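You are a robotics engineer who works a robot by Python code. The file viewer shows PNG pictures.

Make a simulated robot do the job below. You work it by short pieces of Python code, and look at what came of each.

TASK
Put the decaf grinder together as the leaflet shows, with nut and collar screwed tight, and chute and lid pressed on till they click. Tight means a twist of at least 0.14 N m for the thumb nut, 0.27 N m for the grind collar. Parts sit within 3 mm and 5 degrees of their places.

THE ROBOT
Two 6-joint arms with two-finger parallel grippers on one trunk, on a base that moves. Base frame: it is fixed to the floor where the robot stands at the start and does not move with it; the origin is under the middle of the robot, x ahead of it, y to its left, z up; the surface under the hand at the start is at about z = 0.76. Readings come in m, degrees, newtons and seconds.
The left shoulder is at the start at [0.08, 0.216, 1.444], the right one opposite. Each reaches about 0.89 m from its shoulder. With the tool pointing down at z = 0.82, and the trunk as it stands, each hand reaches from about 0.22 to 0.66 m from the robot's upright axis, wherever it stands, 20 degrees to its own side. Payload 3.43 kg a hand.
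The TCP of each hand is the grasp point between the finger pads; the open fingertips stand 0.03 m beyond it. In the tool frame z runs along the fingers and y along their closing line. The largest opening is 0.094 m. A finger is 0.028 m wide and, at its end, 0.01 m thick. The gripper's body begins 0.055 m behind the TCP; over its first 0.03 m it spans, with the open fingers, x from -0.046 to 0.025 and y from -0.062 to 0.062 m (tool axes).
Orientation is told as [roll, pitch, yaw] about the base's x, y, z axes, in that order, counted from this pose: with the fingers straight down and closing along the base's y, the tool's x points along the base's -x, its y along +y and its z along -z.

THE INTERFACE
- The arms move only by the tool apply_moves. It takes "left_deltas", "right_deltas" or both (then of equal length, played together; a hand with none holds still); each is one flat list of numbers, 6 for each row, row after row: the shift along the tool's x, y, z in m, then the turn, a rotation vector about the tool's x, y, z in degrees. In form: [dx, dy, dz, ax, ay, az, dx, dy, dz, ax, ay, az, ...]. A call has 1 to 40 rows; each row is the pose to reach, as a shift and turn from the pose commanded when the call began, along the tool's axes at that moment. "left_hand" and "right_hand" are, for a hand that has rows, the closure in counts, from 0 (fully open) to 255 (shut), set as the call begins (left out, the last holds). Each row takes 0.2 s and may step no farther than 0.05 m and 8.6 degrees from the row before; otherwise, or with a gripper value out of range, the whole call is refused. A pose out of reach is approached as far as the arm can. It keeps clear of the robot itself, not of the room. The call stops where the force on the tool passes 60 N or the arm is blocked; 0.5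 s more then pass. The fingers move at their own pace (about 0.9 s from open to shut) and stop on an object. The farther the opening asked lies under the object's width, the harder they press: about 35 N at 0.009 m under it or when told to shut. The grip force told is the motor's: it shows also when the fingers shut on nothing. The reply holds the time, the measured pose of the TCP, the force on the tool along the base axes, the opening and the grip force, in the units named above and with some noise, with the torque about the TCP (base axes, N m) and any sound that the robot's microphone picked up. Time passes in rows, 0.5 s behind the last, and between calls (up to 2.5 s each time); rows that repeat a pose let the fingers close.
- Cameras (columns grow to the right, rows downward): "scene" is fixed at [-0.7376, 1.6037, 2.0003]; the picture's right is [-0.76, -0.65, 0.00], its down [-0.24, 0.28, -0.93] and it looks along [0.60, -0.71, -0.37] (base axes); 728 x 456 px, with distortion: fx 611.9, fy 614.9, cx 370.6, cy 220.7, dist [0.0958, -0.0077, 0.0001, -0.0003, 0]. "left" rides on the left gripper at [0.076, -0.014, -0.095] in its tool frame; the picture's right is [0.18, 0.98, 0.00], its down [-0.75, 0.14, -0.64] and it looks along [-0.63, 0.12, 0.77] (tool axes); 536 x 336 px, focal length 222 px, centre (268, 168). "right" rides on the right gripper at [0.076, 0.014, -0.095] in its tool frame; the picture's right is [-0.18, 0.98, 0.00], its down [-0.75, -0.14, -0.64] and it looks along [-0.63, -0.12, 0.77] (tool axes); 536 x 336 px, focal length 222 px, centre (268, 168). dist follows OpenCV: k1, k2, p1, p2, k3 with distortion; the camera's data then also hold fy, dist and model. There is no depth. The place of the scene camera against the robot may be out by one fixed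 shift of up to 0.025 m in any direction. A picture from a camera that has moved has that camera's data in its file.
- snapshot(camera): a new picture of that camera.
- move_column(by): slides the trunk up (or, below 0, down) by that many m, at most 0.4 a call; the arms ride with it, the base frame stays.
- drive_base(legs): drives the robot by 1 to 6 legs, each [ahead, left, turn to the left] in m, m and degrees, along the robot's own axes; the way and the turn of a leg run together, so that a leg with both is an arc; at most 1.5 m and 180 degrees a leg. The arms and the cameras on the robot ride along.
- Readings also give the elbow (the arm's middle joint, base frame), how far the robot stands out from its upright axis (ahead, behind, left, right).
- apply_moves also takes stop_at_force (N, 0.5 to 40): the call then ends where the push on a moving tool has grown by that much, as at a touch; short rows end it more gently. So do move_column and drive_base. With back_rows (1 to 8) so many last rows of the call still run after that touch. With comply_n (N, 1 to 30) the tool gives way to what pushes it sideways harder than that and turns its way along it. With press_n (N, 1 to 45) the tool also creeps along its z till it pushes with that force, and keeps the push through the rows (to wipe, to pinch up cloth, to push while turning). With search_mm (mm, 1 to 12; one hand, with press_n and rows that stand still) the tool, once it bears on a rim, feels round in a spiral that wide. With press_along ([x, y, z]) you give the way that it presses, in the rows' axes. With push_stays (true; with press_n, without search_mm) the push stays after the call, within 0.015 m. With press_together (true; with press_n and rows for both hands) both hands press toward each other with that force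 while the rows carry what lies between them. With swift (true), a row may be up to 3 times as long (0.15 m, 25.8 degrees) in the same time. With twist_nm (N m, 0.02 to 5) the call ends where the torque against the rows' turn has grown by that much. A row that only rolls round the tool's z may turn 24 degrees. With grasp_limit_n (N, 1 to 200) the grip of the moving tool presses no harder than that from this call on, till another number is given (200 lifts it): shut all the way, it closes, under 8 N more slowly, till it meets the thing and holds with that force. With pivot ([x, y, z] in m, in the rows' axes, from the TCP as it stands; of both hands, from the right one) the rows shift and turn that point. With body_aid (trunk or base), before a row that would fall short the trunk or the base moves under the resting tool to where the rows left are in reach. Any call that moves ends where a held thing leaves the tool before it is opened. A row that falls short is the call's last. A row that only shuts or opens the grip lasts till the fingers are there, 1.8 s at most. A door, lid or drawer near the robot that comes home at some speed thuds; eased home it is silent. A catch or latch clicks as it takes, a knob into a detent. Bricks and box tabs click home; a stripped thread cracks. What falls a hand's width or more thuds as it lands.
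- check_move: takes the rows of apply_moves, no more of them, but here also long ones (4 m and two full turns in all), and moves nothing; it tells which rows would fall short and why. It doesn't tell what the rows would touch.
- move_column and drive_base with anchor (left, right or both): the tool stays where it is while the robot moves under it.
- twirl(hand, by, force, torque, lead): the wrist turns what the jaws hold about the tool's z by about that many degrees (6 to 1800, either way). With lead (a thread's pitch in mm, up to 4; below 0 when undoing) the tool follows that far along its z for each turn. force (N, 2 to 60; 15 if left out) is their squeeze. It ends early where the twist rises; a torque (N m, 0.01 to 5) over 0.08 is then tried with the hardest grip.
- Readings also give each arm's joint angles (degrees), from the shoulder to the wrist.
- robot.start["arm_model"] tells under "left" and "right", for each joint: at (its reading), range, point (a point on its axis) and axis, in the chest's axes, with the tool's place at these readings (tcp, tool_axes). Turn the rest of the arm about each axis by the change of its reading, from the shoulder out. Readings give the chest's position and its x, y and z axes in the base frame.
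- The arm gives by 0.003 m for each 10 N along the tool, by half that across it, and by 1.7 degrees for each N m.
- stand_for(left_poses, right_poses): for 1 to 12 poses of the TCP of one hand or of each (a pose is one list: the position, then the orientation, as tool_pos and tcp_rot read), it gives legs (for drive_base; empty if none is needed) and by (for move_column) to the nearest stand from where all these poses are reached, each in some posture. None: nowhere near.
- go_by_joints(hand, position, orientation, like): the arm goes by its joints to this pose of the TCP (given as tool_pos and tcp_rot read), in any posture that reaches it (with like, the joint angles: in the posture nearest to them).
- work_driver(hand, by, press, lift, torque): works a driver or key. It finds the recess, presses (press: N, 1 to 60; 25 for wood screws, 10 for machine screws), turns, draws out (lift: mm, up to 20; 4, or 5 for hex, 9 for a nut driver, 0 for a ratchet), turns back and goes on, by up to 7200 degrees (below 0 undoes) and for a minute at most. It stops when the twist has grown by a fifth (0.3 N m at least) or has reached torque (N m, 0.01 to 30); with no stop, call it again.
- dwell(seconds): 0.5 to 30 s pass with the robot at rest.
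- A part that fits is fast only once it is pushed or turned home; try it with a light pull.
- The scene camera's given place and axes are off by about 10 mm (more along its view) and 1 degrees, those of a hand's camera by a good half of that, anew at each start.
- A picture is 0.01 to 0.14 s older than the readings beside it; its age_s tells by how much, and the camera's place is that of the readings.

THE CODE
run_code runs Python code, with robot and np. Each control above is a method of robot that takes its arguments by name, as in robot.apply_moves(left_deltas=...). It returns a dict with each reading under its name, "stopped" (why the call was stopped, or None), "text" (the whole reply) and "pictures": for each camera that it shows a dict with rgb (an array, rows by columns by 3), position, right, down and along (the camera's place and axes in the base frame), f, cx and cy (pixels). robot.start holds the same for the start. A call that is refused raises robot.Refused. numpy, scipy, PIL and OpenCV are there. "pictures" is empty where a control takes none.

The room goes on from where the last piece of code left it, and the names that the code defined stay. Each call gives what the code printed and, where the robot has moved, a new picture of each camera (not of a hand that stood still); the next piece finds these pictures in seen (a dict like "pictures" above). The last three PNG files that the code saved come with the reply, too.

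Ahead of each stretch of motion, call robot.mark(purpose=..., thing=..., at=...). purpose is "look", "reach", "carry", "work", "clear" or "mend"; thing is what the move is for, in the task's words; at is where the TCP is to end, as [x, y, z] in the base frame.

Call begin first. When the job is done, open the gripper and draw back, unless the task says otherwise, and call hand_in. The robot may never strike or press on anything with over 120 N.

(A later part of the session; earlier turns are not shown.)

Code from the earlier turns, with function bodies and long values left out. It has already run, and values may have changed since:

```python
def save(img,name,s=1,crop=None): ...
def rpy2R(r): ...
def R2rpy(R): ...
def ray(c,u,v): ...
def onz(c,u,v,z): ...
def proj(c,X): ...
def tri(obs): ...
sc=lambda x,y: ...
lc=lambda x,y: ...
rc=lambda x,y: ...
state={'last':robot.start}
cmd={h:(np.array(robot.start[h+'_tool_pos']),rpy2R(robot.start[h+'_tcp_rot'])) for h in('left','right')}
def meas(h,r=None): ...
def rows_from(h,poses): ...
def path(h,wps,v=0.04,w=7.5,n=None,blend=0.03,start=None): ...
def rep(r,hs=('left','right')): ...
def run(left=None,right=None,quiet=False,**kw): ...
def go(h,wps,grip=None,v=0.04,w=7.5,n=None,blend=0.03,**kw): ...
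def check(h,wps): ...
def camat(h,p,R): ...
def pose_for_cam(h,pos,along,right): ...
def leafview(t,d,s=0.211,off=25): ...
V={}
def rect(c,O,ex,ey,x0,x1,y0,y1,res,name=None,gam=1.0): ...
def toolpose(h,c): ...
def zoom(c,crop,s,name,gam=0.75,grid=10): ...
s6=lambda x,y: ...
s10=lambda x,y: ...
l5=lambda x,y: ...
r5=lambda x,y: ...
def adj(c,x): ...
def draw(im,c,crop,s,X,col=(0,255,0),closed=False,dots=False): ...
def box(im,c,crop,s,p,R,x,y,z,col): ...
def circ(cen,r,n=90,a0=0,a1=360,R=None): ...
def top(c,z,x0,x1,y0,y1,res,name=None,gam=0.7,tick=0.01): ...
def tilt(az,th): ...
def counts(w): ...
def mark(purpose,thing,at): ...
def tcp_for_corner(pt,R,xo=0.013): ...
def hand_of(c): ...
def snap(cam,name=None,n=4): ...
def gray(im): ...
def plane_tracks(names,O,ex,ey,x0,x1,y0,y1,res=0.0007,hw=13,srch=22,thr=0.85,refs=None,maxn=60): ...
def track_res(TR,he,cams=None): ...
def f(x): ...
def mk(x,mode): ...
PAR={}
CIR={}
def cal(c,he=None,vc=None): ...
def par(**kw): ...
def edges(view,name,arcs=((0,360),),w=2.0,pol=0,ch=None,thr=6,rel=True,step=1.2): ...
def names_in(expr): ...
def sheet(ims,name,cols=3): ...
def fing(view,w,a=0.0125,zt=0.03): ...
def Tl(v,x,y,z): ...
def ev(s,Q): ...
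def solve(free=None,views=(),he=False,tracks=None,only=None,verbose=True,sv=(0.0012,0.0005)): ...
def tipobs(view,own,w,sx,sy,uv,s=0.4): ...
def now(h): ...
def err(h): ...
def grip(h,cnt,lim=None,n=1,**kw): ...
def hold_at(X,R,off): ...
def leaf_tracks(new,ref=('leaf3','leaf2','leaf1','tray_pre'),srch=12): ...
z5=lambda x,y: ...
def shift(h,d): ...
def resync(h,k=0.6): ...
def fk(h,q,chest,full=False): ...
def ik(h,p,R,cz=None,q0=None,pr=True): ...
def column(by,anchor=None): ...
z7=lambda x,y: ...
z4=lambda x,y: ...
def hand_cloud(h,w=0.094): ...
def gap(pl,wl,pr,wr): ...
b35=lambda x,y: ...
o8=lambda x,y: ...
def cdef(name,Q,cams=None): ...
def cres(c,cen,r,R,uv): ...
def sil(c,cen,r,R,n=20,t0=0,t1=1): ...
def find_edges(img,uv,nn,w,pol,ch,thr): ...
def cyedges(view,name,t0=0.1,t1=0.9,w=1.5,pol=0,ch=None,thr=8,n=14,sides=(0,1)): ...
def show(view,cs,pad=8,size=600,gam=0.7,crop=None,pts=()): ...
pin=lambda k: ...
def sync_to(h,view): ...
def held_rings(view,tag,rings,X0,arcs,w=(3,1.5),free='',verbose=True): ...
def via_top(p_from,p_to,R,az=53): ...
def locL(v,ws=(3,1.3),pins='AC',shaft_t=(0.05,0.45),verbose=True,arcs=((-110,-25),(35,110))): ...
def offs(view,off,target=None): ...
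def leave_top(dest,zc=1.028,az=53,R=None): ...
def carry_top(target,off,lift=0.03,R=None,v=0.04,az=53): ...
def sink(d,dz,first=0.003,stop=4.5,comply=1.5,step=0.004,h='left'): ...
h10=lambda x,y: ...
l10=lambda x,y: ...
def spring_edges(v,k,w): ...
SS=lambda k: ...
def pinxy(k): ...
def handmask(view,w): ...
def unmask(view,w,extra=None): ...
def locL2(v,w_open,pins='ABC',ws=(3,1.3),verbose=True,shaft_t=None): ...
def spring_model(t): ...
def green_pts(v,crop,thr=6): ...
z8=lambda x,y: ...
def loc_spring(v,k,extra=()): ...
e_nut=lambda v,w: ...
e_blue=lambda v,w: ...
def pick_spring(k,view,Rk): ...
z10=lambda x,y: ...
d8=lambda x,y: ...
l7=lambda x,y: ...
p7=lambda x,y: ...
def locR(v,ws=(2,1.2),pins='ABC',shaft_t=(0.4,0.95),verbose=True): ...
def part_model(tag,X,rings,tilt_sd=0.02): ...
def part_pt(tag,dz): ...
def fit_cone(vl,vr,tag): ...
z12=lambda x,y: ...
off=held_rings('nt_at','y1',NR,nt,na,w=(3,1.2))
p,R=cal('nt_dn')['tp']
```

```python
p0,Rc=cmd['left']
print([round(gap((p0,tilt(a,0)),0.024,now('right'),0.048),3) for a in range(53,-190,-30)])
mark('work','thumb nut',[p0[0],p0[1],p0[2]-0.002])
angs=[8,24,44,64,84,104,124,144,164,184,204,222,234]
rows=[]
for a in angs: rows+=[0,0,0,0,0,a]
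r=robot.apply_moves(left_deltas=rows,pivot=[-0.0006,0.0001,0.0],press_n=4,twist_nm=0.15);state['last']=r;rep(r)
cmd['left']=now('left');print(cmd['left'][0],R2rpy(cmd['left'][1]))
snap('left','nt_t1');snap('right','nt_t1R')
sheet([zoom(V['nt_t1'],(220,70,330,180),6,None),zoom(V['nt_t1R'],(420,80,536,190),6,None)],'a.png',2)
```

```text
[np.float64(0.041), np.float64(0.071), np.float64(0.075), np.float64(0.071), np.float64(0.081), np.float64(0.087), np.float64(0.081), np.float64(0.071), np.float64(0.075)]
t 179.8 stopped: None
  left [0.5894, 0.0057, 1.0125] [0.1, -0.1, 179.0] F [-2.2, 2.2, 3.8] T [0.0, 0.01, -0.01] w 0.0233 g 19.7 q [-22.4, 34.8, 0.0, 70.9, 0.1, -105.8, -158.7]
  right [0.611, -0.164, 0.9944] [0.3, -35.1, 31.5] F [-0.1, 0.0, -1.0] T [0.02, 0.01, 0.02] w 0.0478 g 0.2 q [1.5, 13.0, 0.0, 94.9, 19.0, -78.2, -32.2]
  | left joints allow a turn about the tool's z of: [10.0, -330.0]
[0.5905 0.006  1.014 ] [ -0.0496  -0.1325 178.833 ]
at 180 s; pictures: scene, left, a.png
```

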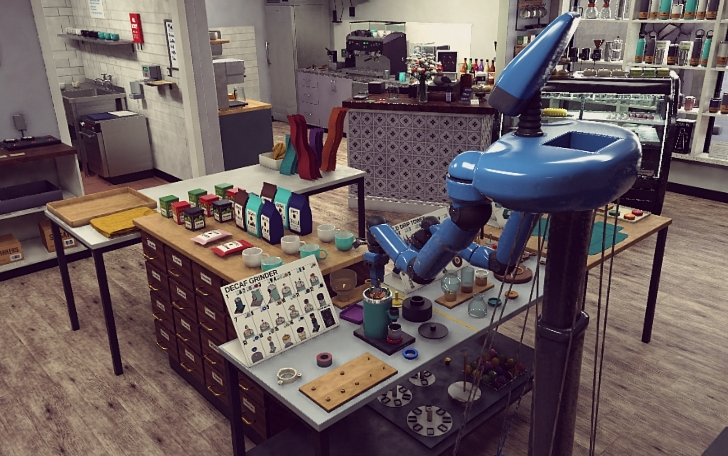

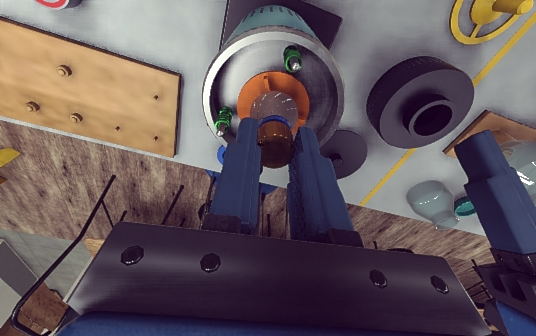

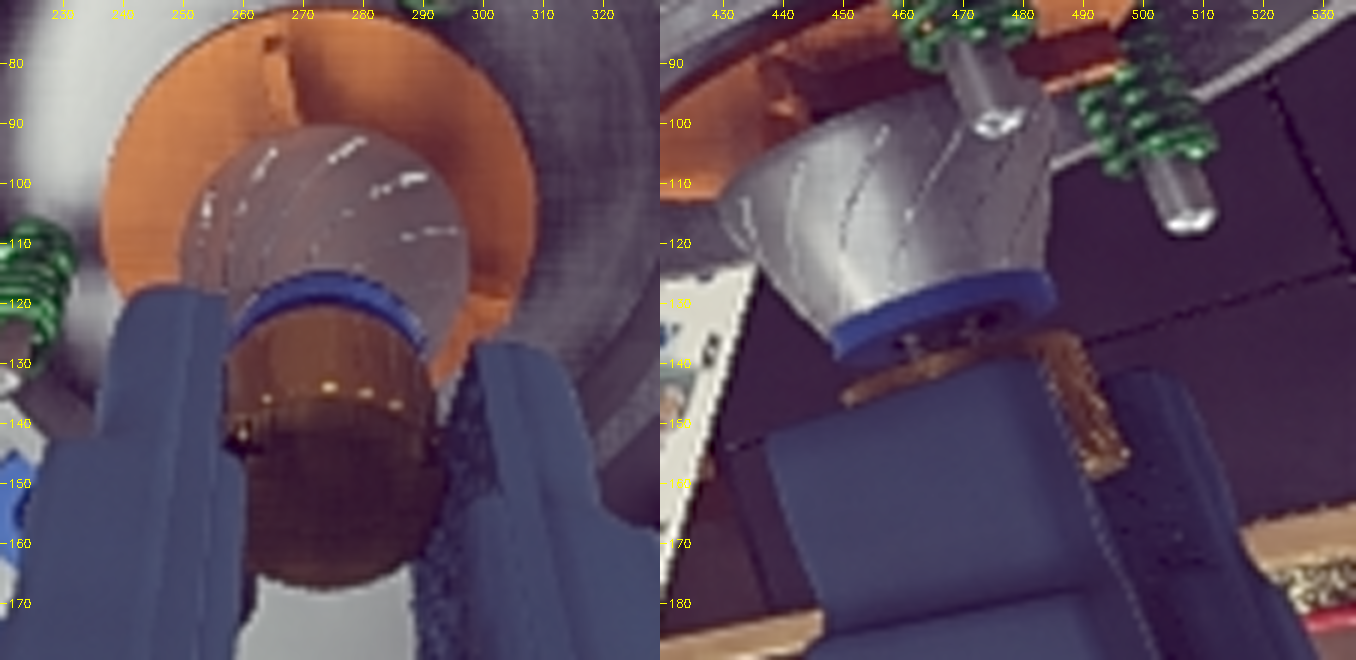

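```python
def roll_rows(total,step=22.,dz=0.):
    s=np.sign(total);T=abs(total);n=int(np.ceil(T/step))+1
    u=np.r_[0.5,np.ones(n-2),0.5];a=np.cumsum(u)/u.sum()*T
    rows=[]
    for x in a: rows+=[0,0,dz*x/T,0,0,s*x]
    return rows
def mv(h,rows,quiet=False,**kw):
    r=robot.apply_moves(**{h+'_deltas':rows},**kw);state['last']=r
    if not quiet: rep(r,(h,))
    cmd[h]=now(h);return r
PV=[-0.0006,0.0001,0.0]
mv('left',[0]*6,left_hand=counts(0.033));print(cmd['left'][0])
mv('left',roll_rows(-232,23.5),pivot=PV);print(cmd['left'][0],R2rpy(cmd['left'][1]))
snap('left','nt_o1');snap('right','nt_o1R')
mv('left',[0]*6,left_hand=255,grasp_limit_n=35);z0=cmd['left'][0][2];print(cmd['left'][0])
r=mv('left',roll_rows(232,16),pivot=PV,press_n=3,twist_nm=0.12);print(cmd['left'][0],R2rpy(cmd['left'][1]))
snap('left','nt_t2');snap('right','nt_t2R')
sheet([zoom(V['nt_o1R'],(420,80,536,190),6,None),zoom(V['nt_t2R'],(420,80,536,190),6,None)],'a.png',2)
```

```text
t 181.4 stopped: None
  left [0.5899, 0.0057, 1.0121] [0.0, -0.2, 178.8] F [1.2, 1.1, 0.6] T [-0.03, 0.0, -0.02] w 0.0334 g 0.1 q [-22.4, 34.7, 0.0, 71.1, 0.1, -105.9, -158.9]
  | left joints allow a turn about the tool's z of: [10.0, -330.0]
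[0.5908 0.0061 1.0124]
t 184.0 stopped: None
  left [0.5912, 0.0047, 1.0108] [-0.1, 0.0, 51.3] F [0.1, -0.2, 0.5] T [0.0, -0.03, 0.03] w 0.0334 g 0.1 q [-22.4, 34.6, 0.0, 71.0, 0.0, -105.5, 73.8]
  | left joints allow a turn about the tool's z of: [240.0, -90.0]
[0.5902 0.005  1.011 ] [ 0.0138  0.09   51.2727]
t 184.7 stopped: None
  left [0.5907, 0.0052, 1.0103] [0.0, 0.0, 50.9] F [-1.7, 1.2, -0.2] T [-0.01, 0.06, 0.03] w 0.0231 g 35.4 q [-22.4, 34.6, 0.0, 70.8, 0.0, -105.5, 73.3]
  | left joints allow a turn about the tool's z of: [240.0, -90.0]
[0.5908 0.0051 1.011 ]
t 188.3 stopped: None
  left [0.589, 0.0057, 1.0092] [0.0, 0.0, 178.9] F [-3.7, 1.0, 3.0] T [-0.02, -0.02, 0.02] w 0.0227 g 34.7 q [-22.4, 34.5, 0.0, 70.7, 0.1, -105.3, -158.7]
  | left joints allow a turn about the tool's z of: [10.0, -330.0]
[0.5887 0.0054 1.0106] [  0.057   -0.0388 178.9331]
at 188 s; pictures: scene, left, a.png
```

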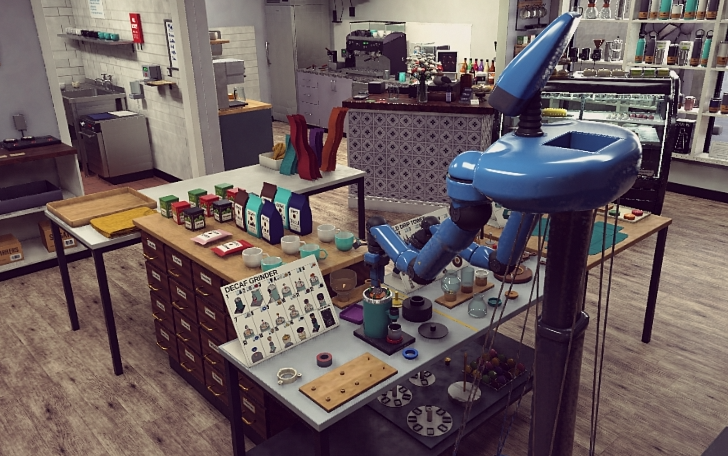

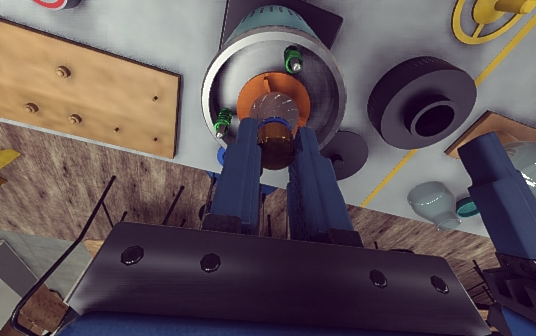

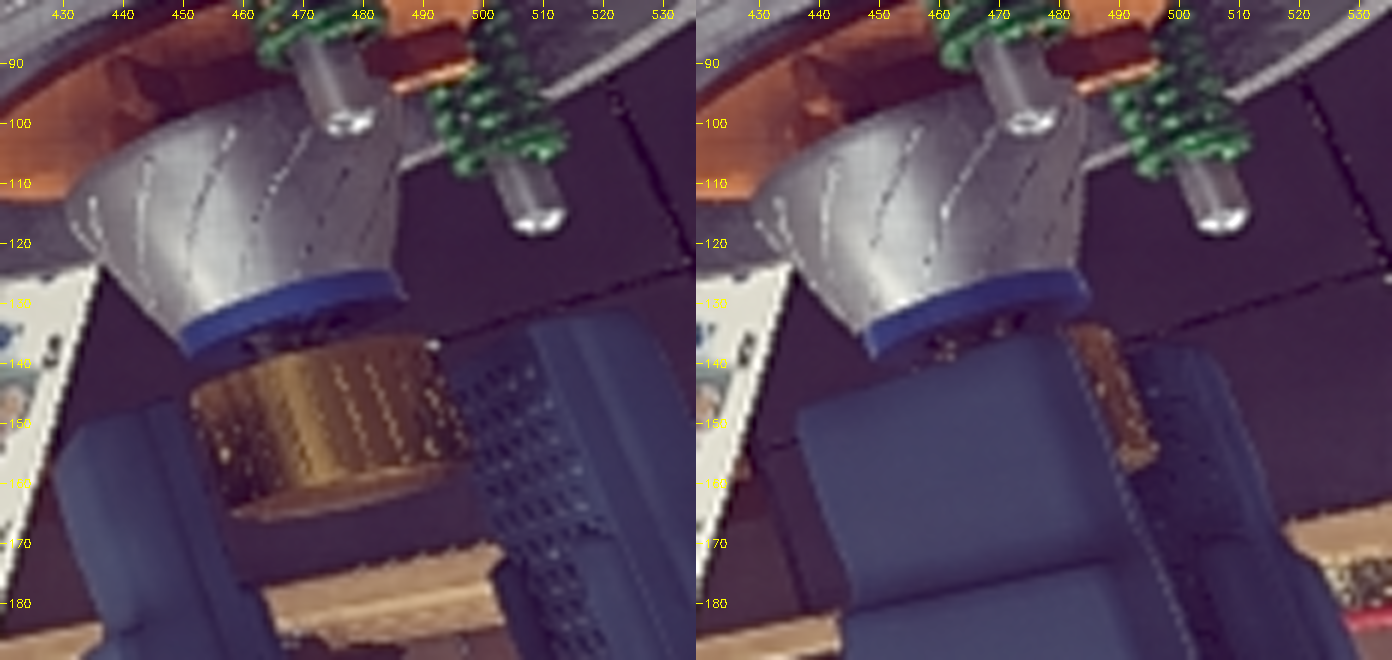

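```python
par(NZ=0.996,NX=PAR['Gx'],NY=PAR['Gy'],BZ=0.9743)
CIR['N_t']=('Gx,Gy,NZ,ntr',);CIR['N_b']=('Gx,Gy,NZ-0.017,ntr',);CIR['B_t']=('Gx,Gy,BZ,blo',);CIR['B_b']=('Gx,Gy,BZ-blt,blo',)
ims=[]
for v,z in(('nt_dnR',1.0018),('nt_o1R',0.9962),('nt_t2R',0.9945)):
    locR(v,shaft_t=None,verbose=False); PAR['NZ']=z
    ims.append(show(v,['N_t','N_b','B_t','B_b'],crop=(440,112,505,177),size=520))
sheet(ims,'a.png',3)
```

```text
at 188 s; pictures: a.png
```

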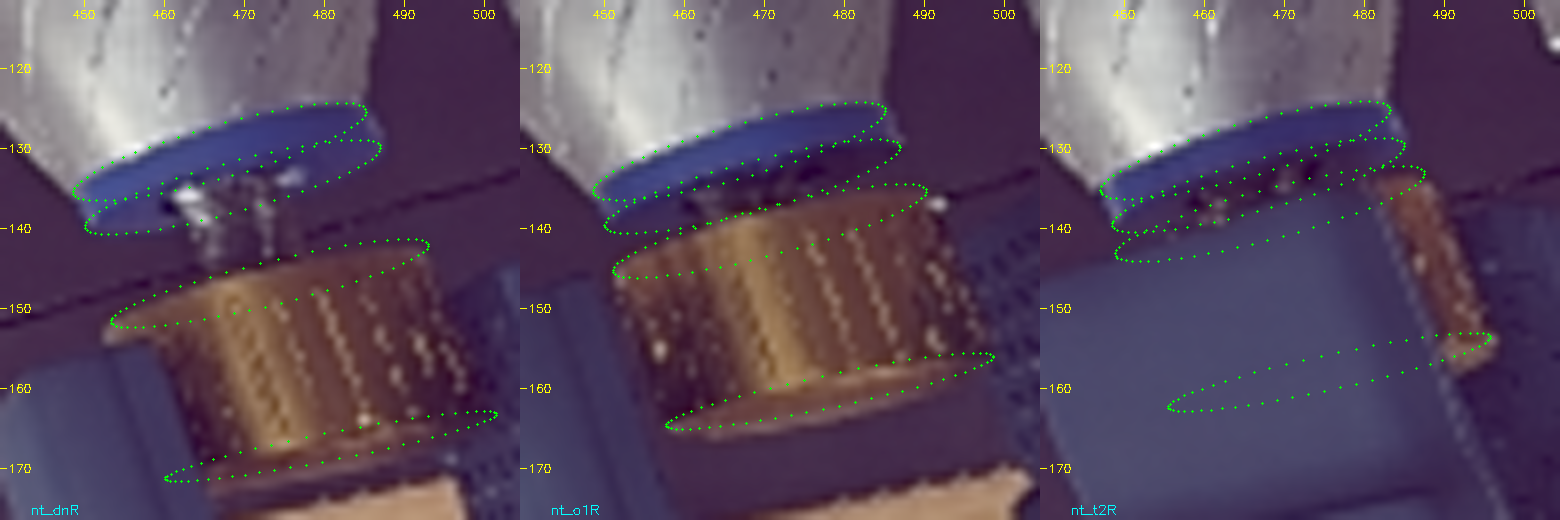

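```python
def stroke(ztop,tw=0.12,step=16,tag=None,total=232):
    mv('left',[0]*6,left_hand=counts(0.033),quiet=True)
    p,R=cmd['left'];az=R2rpy(R)[2];back=(51-az)%360
    dz=-(ztop+0.0195-p[2])
    mv('left',roll_rows(-back,23.5,dz),pivot=PV,quiet=True)
    if tag: snap('right',tag+'R');snap('left',tag)
    print('open at',cmd['left'][0],R2rpy(cmd['left'][1]).round(1))
    mv('left',[0]*6,left_hand=255,grasp_limit_n=35);print(cmd['left'][0])
    r=mv('left',roll_rows(total,step),pivot=PV,press_n=2.5,twist_nm=tw);print(cmd['left'][0],R2rpy(cmd['left'][1]).round(1))
    return r
PV=[-0.0002,0.0001,0.0]
r=stroke(0.9956,tag='nt_o2')
snap('right','nt_t3R')
ims=[]
for v,z in(('nt_o2R',0.9956),('nt_t3R',0.9941)):
    locR(v,shaft_t=None,verbose=False); PAR['NZ']=z
    ims.append(show(v,['N_t','N_b','B_t','B_b'],crop=(440,112,505,177),size=520))
sheet(ims,'a.png',3)
```

```text
open at [0.5911 0.0047 1.0142] [-0.  -0.1 51.3]
t 193.2 stopped: None
  left [0.5902, 0.0059, 1.0137] [0.1, 0.0, 51.3] F [-1.7, 2.4, 0.2] T [0.11, 0.09, 0.0] w 0.0233 g 34.8 q [-22.5, 34.7, 0.0, 71.1, -0.1, -106.1, 73.8]
  | left joints allow a turn about the tool's z of: [240.0, -90.0]
[0.5897 0.0049 1.0144]
t 196.8 stopped: None
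  left [0.5907, 0.005, 1.0129] [0.0, 0.0, 179.4] F [-4.4, 1.5, 3.4] T [-0.01, 0.03, 0.01] w 0.0233 g 35.2 q [-22.4, 34.7, 0.0, 70.9, 0.1, -105.8, -158.2]
  | left joints allow a turn about the tool's z of: [10.0, -330.0]
[0.5902 0.0061 1.0141] [  0.1  -0.  179.4]
at 197 s; pictures: scene, left, a.png
```

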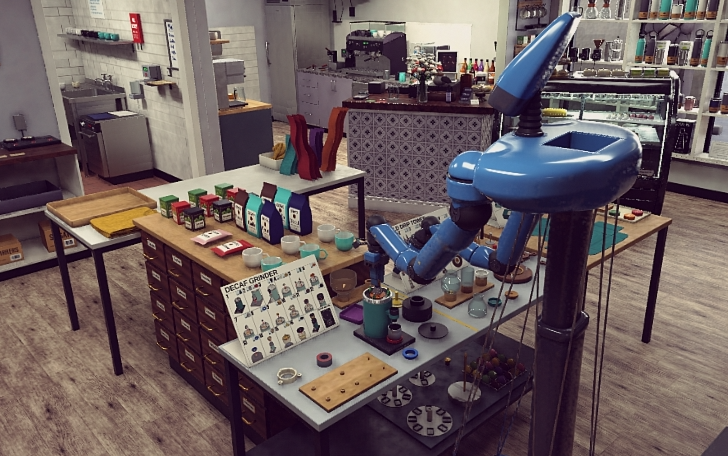

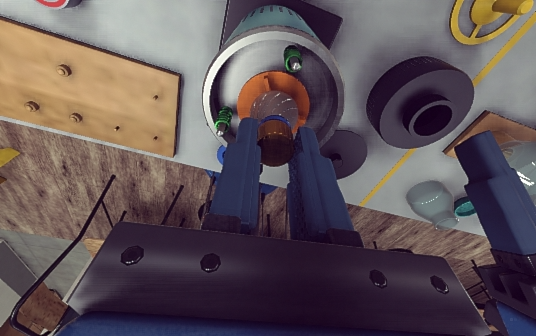

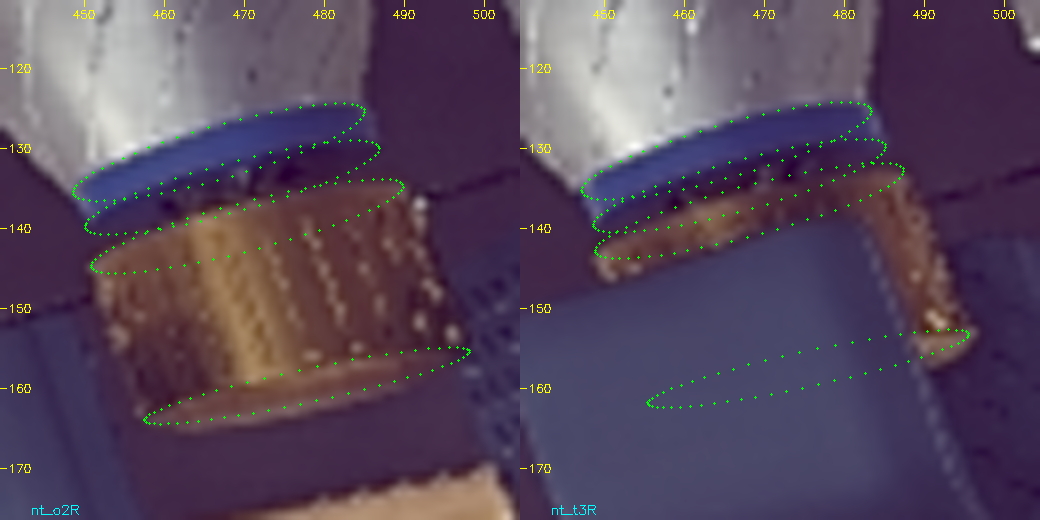

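```python
snap('left','nt_t3')
sheet([zoom(V[v],(445,120,505,172),8,None) for v in('nt_t1R','nt_t2R','nt_t3R','nt_dnR','nt_o1R','nt_o2R')],'a.png',3)
sheet([zoom(V[v],(250,105,300,175),8,None) for v in('nt_dn','nt_t1','nt_t2','nt_t3','nt_o1','nt_o2')],'b.png',4)
```

```text
at 197 s; pictures: a.png, b.png
```

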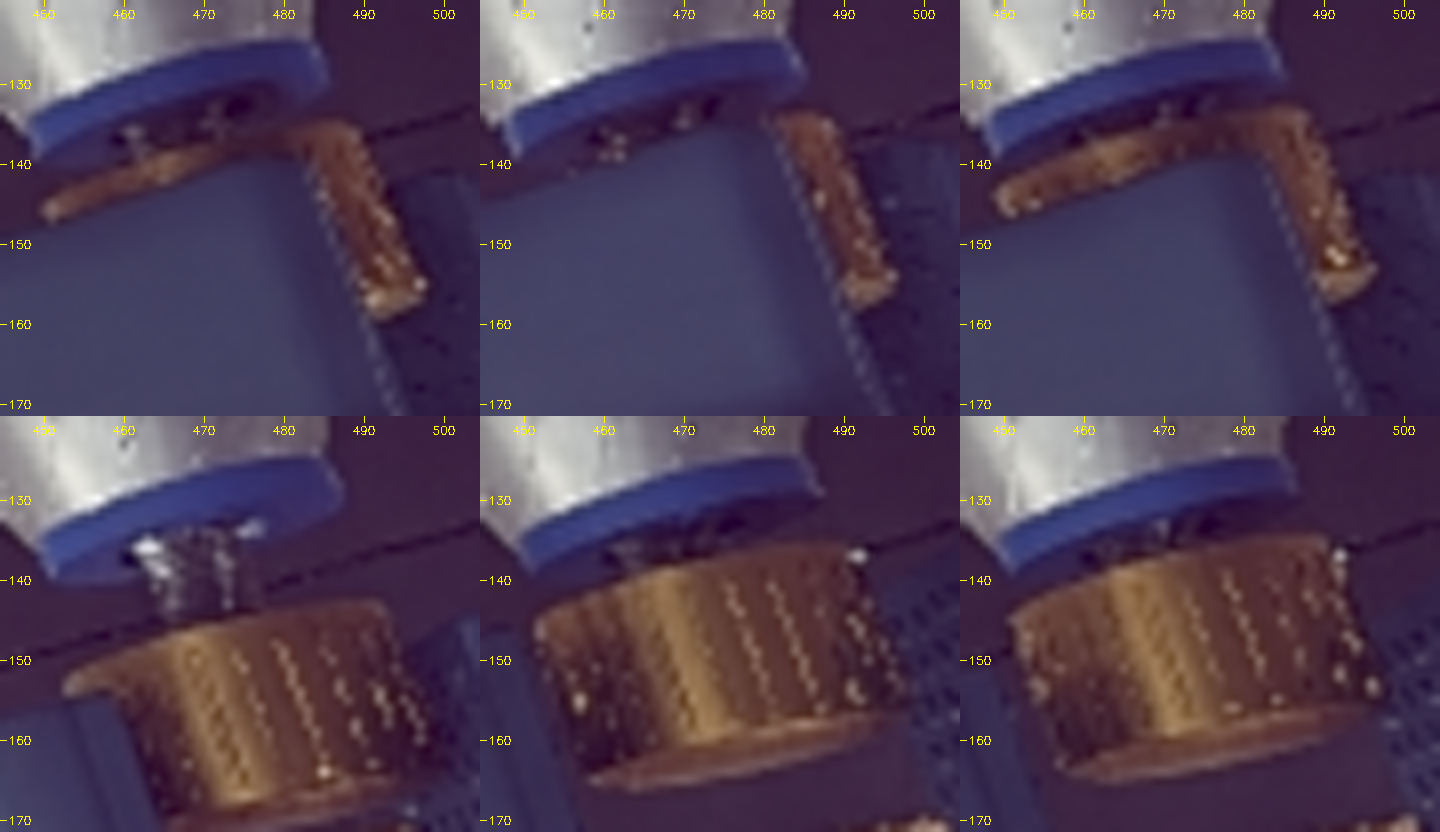

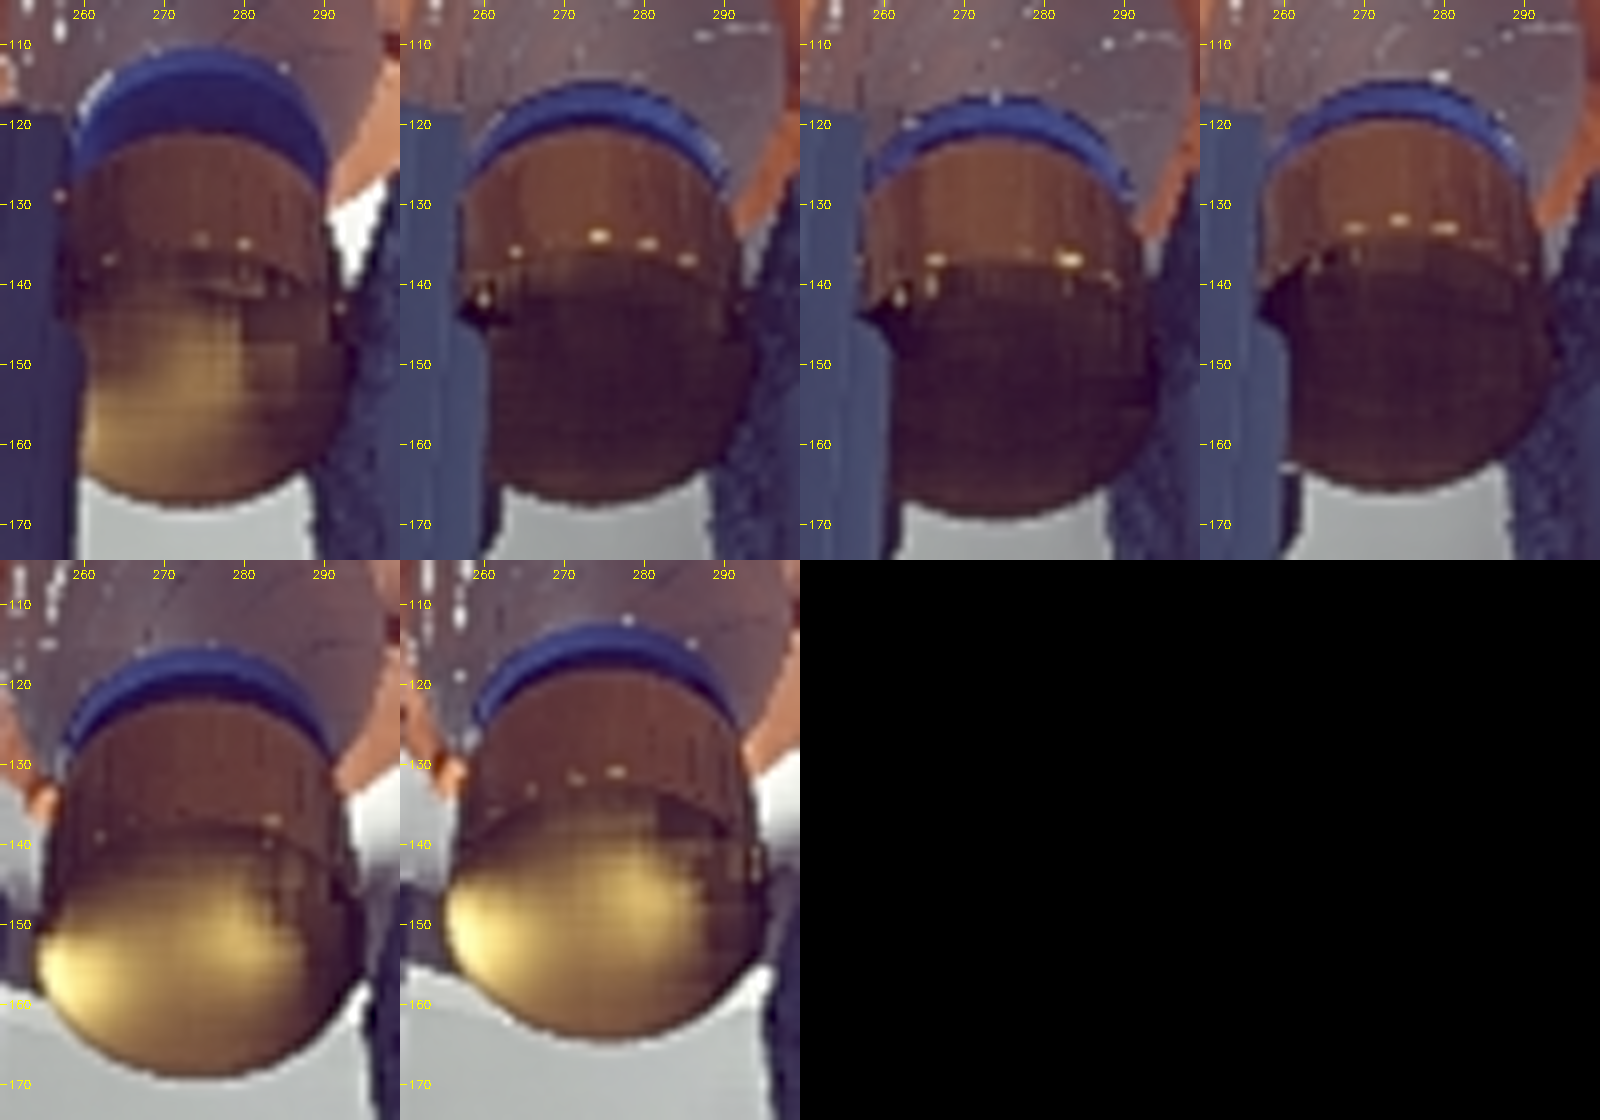

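```python
def stroke(ztop,tw=0.08,step=18,tag=None,total=232,lim=16):
    mv('left',[0]*6,left_hand=counts(0.033),quiet=True)
    p,R=cmd['left'];az=R2rpy(R)[2];back=(51-az)%360
    dz=-(ztop+0.0195-p[2])
    mv('left',roll_rows(-back,23.5,dz),pivot=[0,0,0],quiet=True)
    if tag: snap('right',tag+'R');snap('left',tag)
    print('open at',cmd['left'][0],R2rpy(cmd['left'][1]).round(1))
    mv('left',[0]*6,left_hand=255,grasp_limit_n=lim);print(cmd['left'][0])
    r=mv('left',roll_rows(total,step,dz=0.0008*total/232),twist_nm=tw);print(cmd['left'][0],R2rpy(cmd['left'][1]).round(1))
    return r
for i,zt in enumerate((0.9945,0.9937)):
    r=stroke(zt,tag='nt_o%d'%(3+i))
    snap('right','nt_t%dR'%(4+i))
    if r['stopped']: break
sheet([zoom(V[v],(445,120,505,172),8,None) for v in('nt_o2R','nt_o3R','nt_o4R','nt_t3R','nt_t4R','nt_t5R') if v in V],'a.png',3)
```

```text
open at [0.5929 0.0043 1.0144] [-0.   0.  51.3]
t 201.6 stopped: None
  left [0.5901, 0.0059, 1.0133] [-0.1, 0.1, 50.8] F [-3.7, 1.3, 1.0] T [0.11, 0.08, -0.01] w 0.024 g 16.2 q [-22.3, 34.7, 0.0, 71.1, 0.1, -106.0, 73.2]
  | left joints allow a turn about the tool's z of: [240.0, -90.0]
[0.592  0.0062 1.014 ]
t 204.8 stopped: None
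  left [0.5885, 0.0049, 1.0133] [0.2, -0.2, 178.7] F [-5.2, -0.5, 1.3] T [-0.07, 0.16, 0.04] w 0.0238 g 15.6 q [-22.3, 34.6, 0.0, 71.1, 0.2, -106.0, -158.8]
  | left joints allow a turn about the tool's z of: [10.0, -330.0]
[0.5904 0.0056 1.014 ] [  0.   -0.2 178.7]
open at [0.591  0.0038 1.0137] [-0.1 -0.3 51.3]
t 209.8 stopped: None
  left [0.5892, 0.0048, 1.0127] [0.0, 0.0, 51.0] F [-4.1, 1.2, 1.7] T [-0.02, -0.01, 0.02] w 0.024 g 13.6 q [-22.5, 34.6, 0.0, 71.1, -0.1, -105.8, 73.4]
  | left joints allow a turn about the tool's z of: [240.0, -90.0]
[0.5897 0.0045 1.0145]
t 213.0 stopped: None
  left [0.5894, 0.0052, 1.0117] [-0.2, -0.1, 178.9] F [-2.2, 2.1, 1.3] T [0.03, 0.04, 0.04] w 0.0239 g 13.1 q [-22.5, 34.7, 0.0, 70.9, 0.0, -105.7, -158.5]
  | left joints allow a turn about the tool's z of: [10.0, -330.0]
[0.5912 0.0062 1.0117] [ -0.1  -0.1 179. ]
at 213 s; pictures: scene, a.png
```

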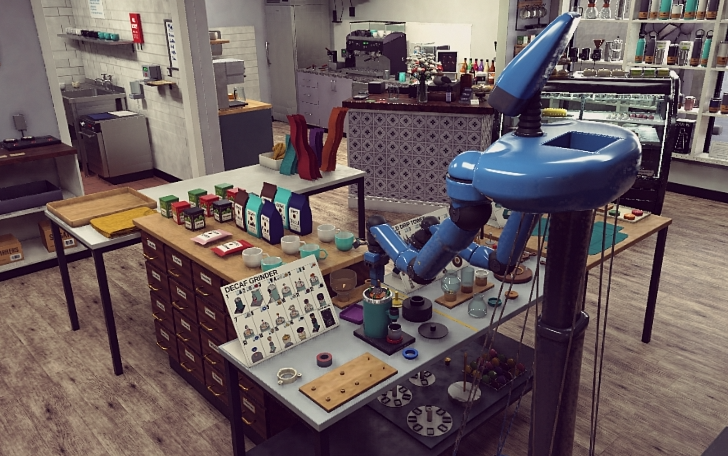

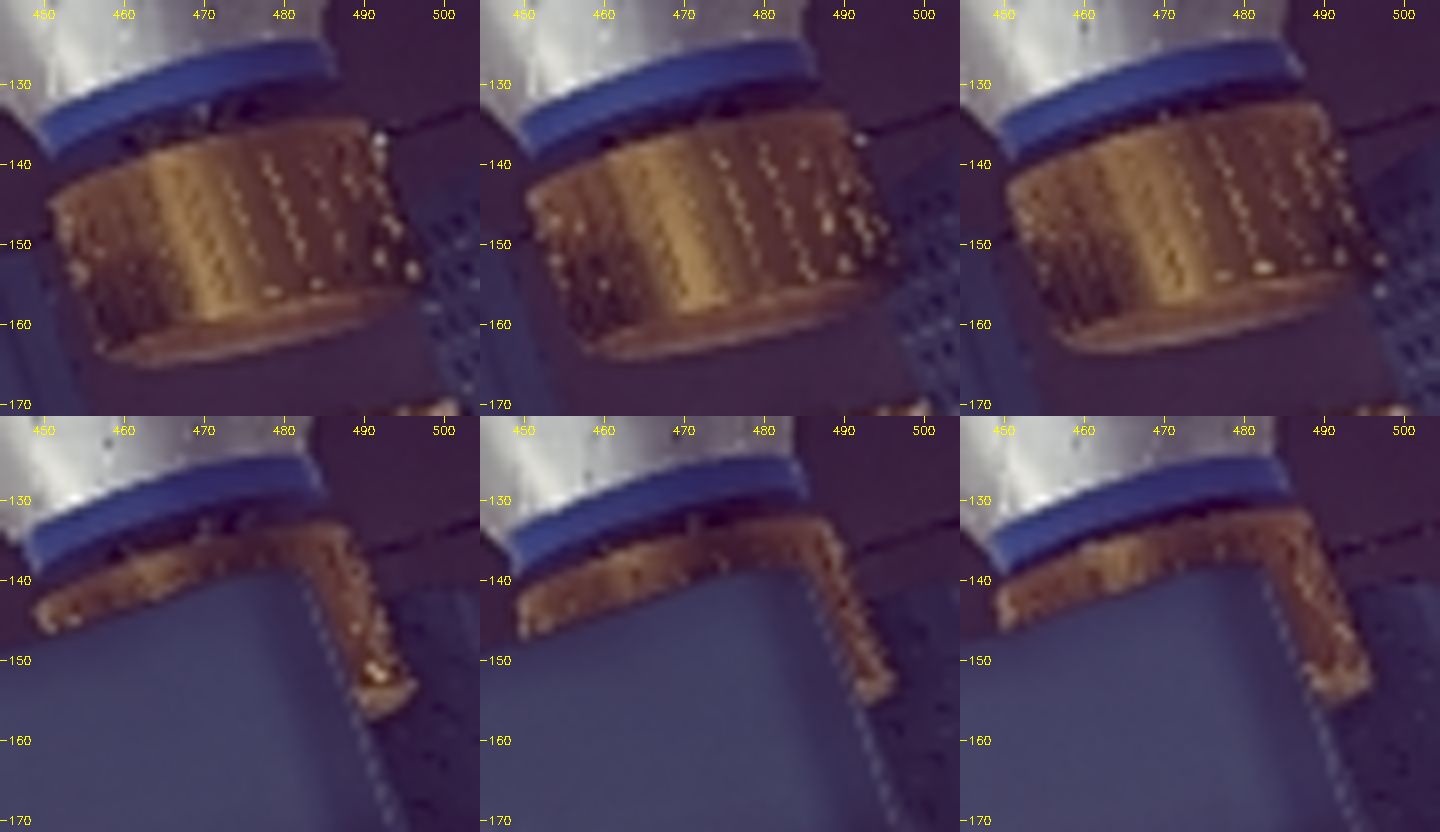

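```python
def roll_rows(total,step=22.,dz=0.,dxy=(0,0)):
    s=np.sign(total);T=abs(total);n=int(np.ceil(T/step))+1
    u=np.r_[0.5,np.ones(n-2),0.5];a=np.cumsum(u)/u.sum()*T
    rows=[]
    for x in a: rows+=[dxy[0]*x/T,dxy[1]*x/T,dz*x/T,0,0,s*x]
    return rows
def stroke(ztop,tw=0.08,step=18,tag=None,total=232,lim=16,sh=(0,0)):
    mv('left',[0]*6,left_hand=counts(0.033),quiet=True)
    p,R=cmd['left'];az=R2rpy(R)[2];back=(51-az)%360
    dz=-(ztop+0.0195-p[2]);dl=R.T@np.array([sh[0],sh[1],0])
    mv('left',roll_rows(-back,23.5,dz,dl[:2]),quiet=True)
    if tag: snap('right',tag+'R');snap('left',tag)
    print('open at',cmd['left'][0],R2rpy(cmd['left'][1]).round(1))
    mv('left',[0]*6,left_hand=255,grasp_limit_n=lim);print(cmd['left'][0])
    r=mv('left',roll_rows(total,step,dz=0.0007*total/232),twist_nm=tw);print(cmd['left'][0],R2rpy(cmd['left'][1]).round(1))
    return r
for i,zt in enumerate((0.9930,0.9923)):
    r=stroke(zt,tag='nt_o%d'%(5+i),step=16,sh=(-0.0006,0.0003) if i==0 else (0,0))
    snap('right','nt_t%dR'%(6+i))
    if r['stopped']: break
sheet([zoom(V[v],(445,120,505,172),8,None) for v in('nt_o4R','nt_o5R','nt_o6R','nt_t5R','nt_t6R','nt_t7R') if v in V],'a.png',3)
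```

```text
open at [0.5913 0.0048 1.0112] [-0.3 -0.1 51.6]
t 218.3 stopped: None
  left [0.5898, 0.005, 1.0117] [-0.1, 0.0, 51.0] F [-2.0, 1.2, 1.1] T [0.01, -0.02, 0.0] w 0.0237 g 13.5 q [-22.4, 34.4, 0.0, 71.2, 0.0, -105.5, 73.5]
  | left joints allow a turn about the tool's z of: [240.0, -90.0]
[0.5911 0.0059 1.0117]
t 221.9 stopped: None
  left [0.5903, 0.0053, 1.0117] [0.1, -0.1, 179.2] F [-3.3, 0.3, 2.0] T [-0.01, 0.11, -0.03] w 0.0236 g 13.6 q [-22.4, 34.5, 0.0, 70.8, 0.1, -105.4, -158.4]
  | left joints allow a turn about the tool's z of: [10.0, -330.0]
[0.5908 0.0057 1.0103] [  0.1  -0.  179.1]
open at [0.5911 0.0056 1.012 ] [-0.2  0.1 51.4]
t 226.5 stopped: None
  left [0.591, 0.0068, 1.0131] [-0.2, -0.1, 51.1] F [-1.6, 1.4, 0.9] T [0.0, -0.06, 0.0] w 0.0234 g 13.8 q [-22.3, 34.5, 0.0, 71.3, 0.1, -105.6, 73.3]
  | left joints allow a turn about the tool's z of: [240.0, -90.0]
[0.5912 0.0063 1.0126]
t 228.4 stopped: stopped in row 8 (left hand): the torque grew by the amount asked; the commanded pose is now the measured one
  left [0.5912, 0.0048, 1.0121] [-0.1, -0.1, -33.7] F [-0.9, -0.3, 1.5] T [0.03, 0.01, -0.06] w 0.0235 g 14.1 q [-22.4, 34.6, 0.0, 71.1, 0.1, -105.6, -11.3]
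  | left joints allow a turn about the tool's z of: [160.0, -180.0] | stopped in row 8 (left hand): the torque grew by the amount asked; the commanded pose is now the measured one
[0.5909 0.0048 1.0124] [ -0.   -0.1 -33.7]
at 228 s; pictures: scene, left, a.png
```

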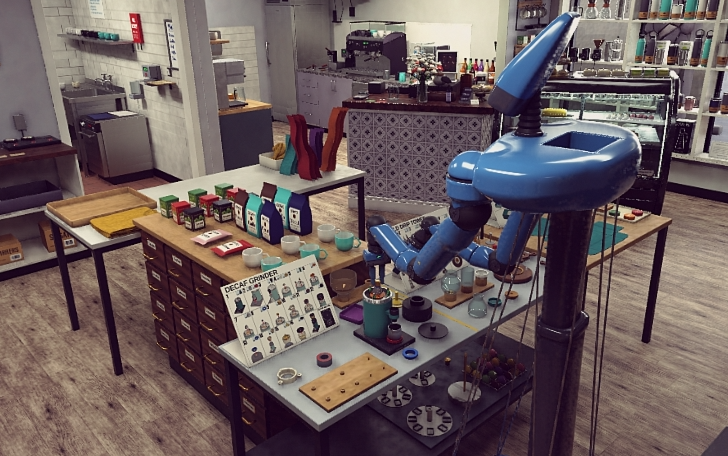

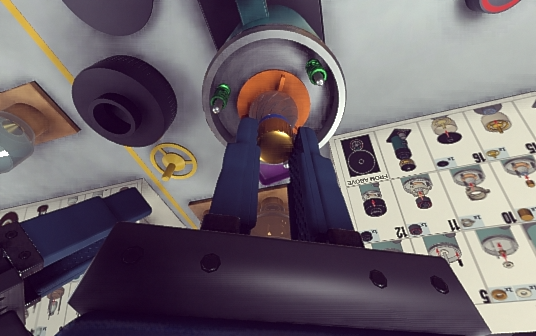

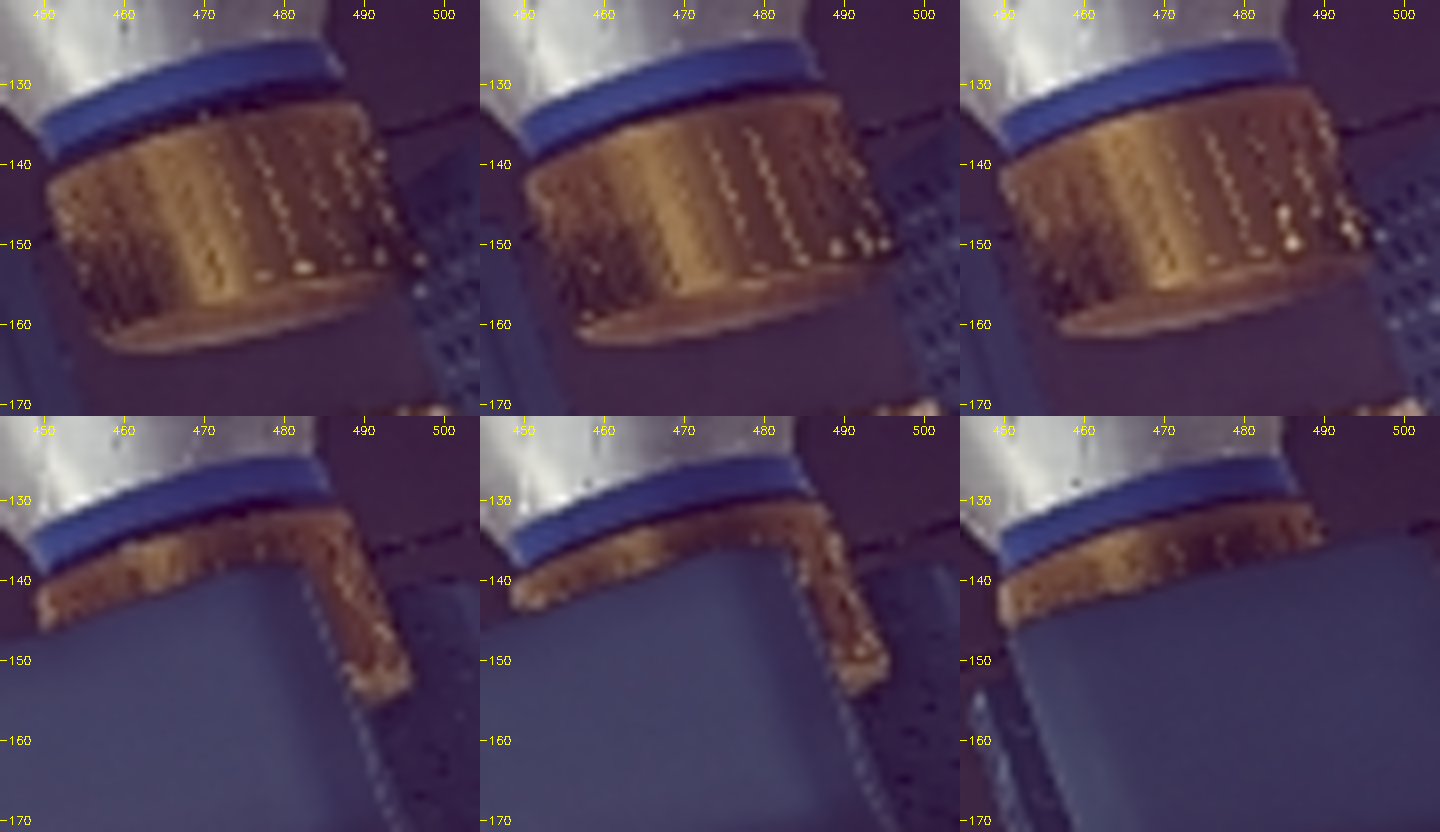

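```python
snap('left','nt_t7')
mv('left',[0]*6,left_hand=255,grasp_limit_n=35)
rows=[]
for a in np.arange(1,31)*3.0: rows+=[0,0,0,0,0,float(a)]
r=mv('left',rows,twist_nm=0.2);print(cmd['left'][0],R2rpy(cmd['left'][1]).round(1))
snap('right','nt_t8R');snap('left','nt_t8')
sheet([zoom(V[v],(445,120,505,172),8,None) for v in('nt_t7R','nt_t8R')],'a.png',3)
```

```text
t 229.1 stopped: None
  left [0.5912, 0.0048, 1.0121] [0.0, 0.0, -33.6] F [-0.5, 0.1, 1.0] T [0.01, -0.01, 0.02] w 0.0234 g 33.8 q [-22.4, 34.6, 0.0, 71.0, 0.0, -105.6, -11.3]
  | left joints allow a turn about the tool's z of: [160.0, -180.0]
t 231.2 stopped: stopped in row 5 (left hand): the torque grew by the amount asked; the commanded pose is now the measured one
  left [0.5911, 0.0046, 1.012] [0.1, -0.2, -44.6] F [-1.7, 0.6, -0.1] T [0.0, -0.03, -0.13] w 0.0234 g 33.9 q [-22.5, 34.6, 0.0, 71.0, -0.1, -105.5, -22.3]
  | left joints allow a turn about the tool's z of: [150.0, -190.0] | stopped in row 5 (left hand): the torque grew by the amount asked; the commanded pose is now the measured one
[0.5917 0.0044 1.0112] [  0.1  -0.  -44.7]
at 231 s; pictures: scene, left, a.png
```

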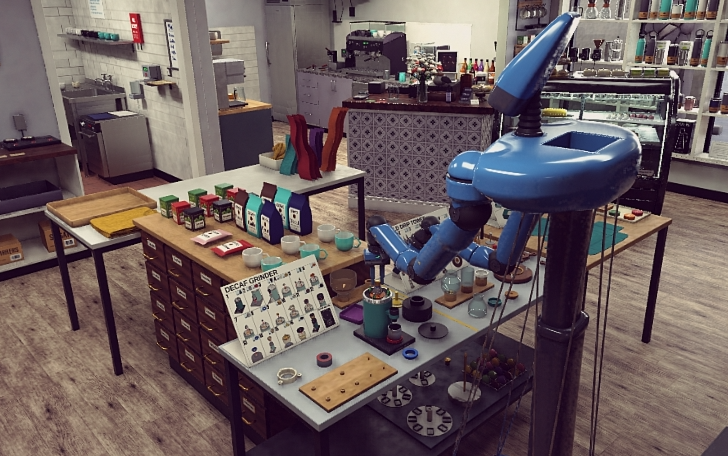

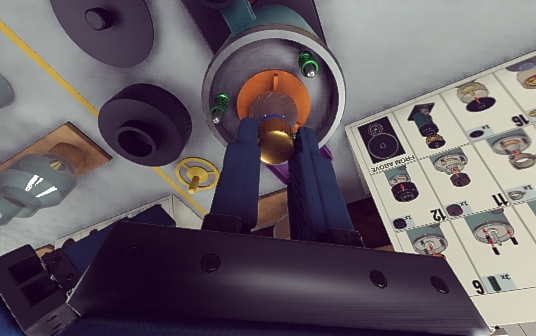

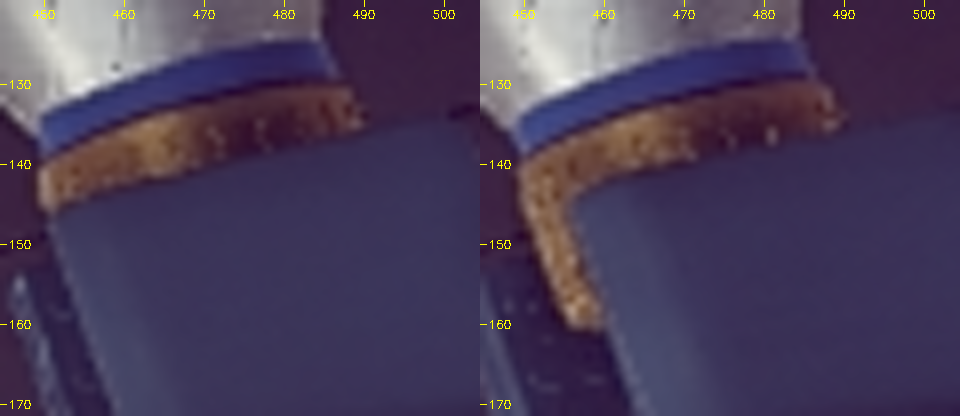

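```python
rows=[]
for a in [0.8,1.6,2.4,3.0,3.5,4.0,4.0,4.0,4.0]: rows+=[0,0,0,0,0,float(a)]
r=mv('left',rows,twist_nm=0.5);print(cmd['left'][0],R2rpy(cmd['left'][1]).round(1));print(r['text'])
```

```text
t 233.5 stopped: None
  left [0.5911, 0.0046, 1.012] [0.1, 0.0, -48.2] F [-0.7, 0.0, 0.9] T [0.0, 0.03, 0.24] w 0.0234 g 33.6 q [-22.5, 34.7, 0.0, 70.9, 0.0, -105.6, -25.7]
  | left joints allow a turn about the tool's z of: [140.0, -190.0]
[0.5905 0.0053 1.0132] [ -0.    0.1 -48.2]
t: 233.5
left_tool_pos: [0.5911, 0.0046, 1.012]
left_tcp_rot: [0.1, 0.0, -48.2]
left_contact_force: [-0.7, 0.0, 0.9]
left_mean force: [-0.62, 0.52, 1.16]
left_ft_torque: [0.0, 0.03, 0.24]
left_grip_width: 0.0234
left_gripper_force: 33.6
left_joint angles: [-22.5, 34.7, 0.0, 70.9, 0.0, -105.6, -25.7]
left_elbow: [0.2976, 0.124, 1.1648]
right_tool_pos: [0.6114, -0.1643, 0.9942]
right_tcp_rot: [0.2, -35.0, 31.5]
right_contact_force: [-0.4, -1.1, -1.4]
right_mean force: [0.25, -0.03, 0.07]
right_ft_torque: [0.0, 0.02, 0.0]
right_grip_width: 0.0478
right_gripper_force: 0.0
right_joint angles: [1.5, 13.0, 0.0, 94.9, 19.0, -78.2, -32.2]
right_elbow: [0.1987, -0.2156, 1.1005]
left joints allow a turn about the tool's z of: [140.0, -190.0]
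trunk travel left (down, up): [-0.776, 0.064]
robot x, y, heading: [0.0026, -0.0007, 0.0]
stands out: [0.653, 0.332, 0.307, 0.305]
chest position: [-0.0006, -0.0004, 1.4443]
chest axes: [[1.0, 0.0, -0.0001], [0.0, 1.0, 0.0], [0.0001, 0.0, 1.0]]
at 234 s; pictures: scene, left
```

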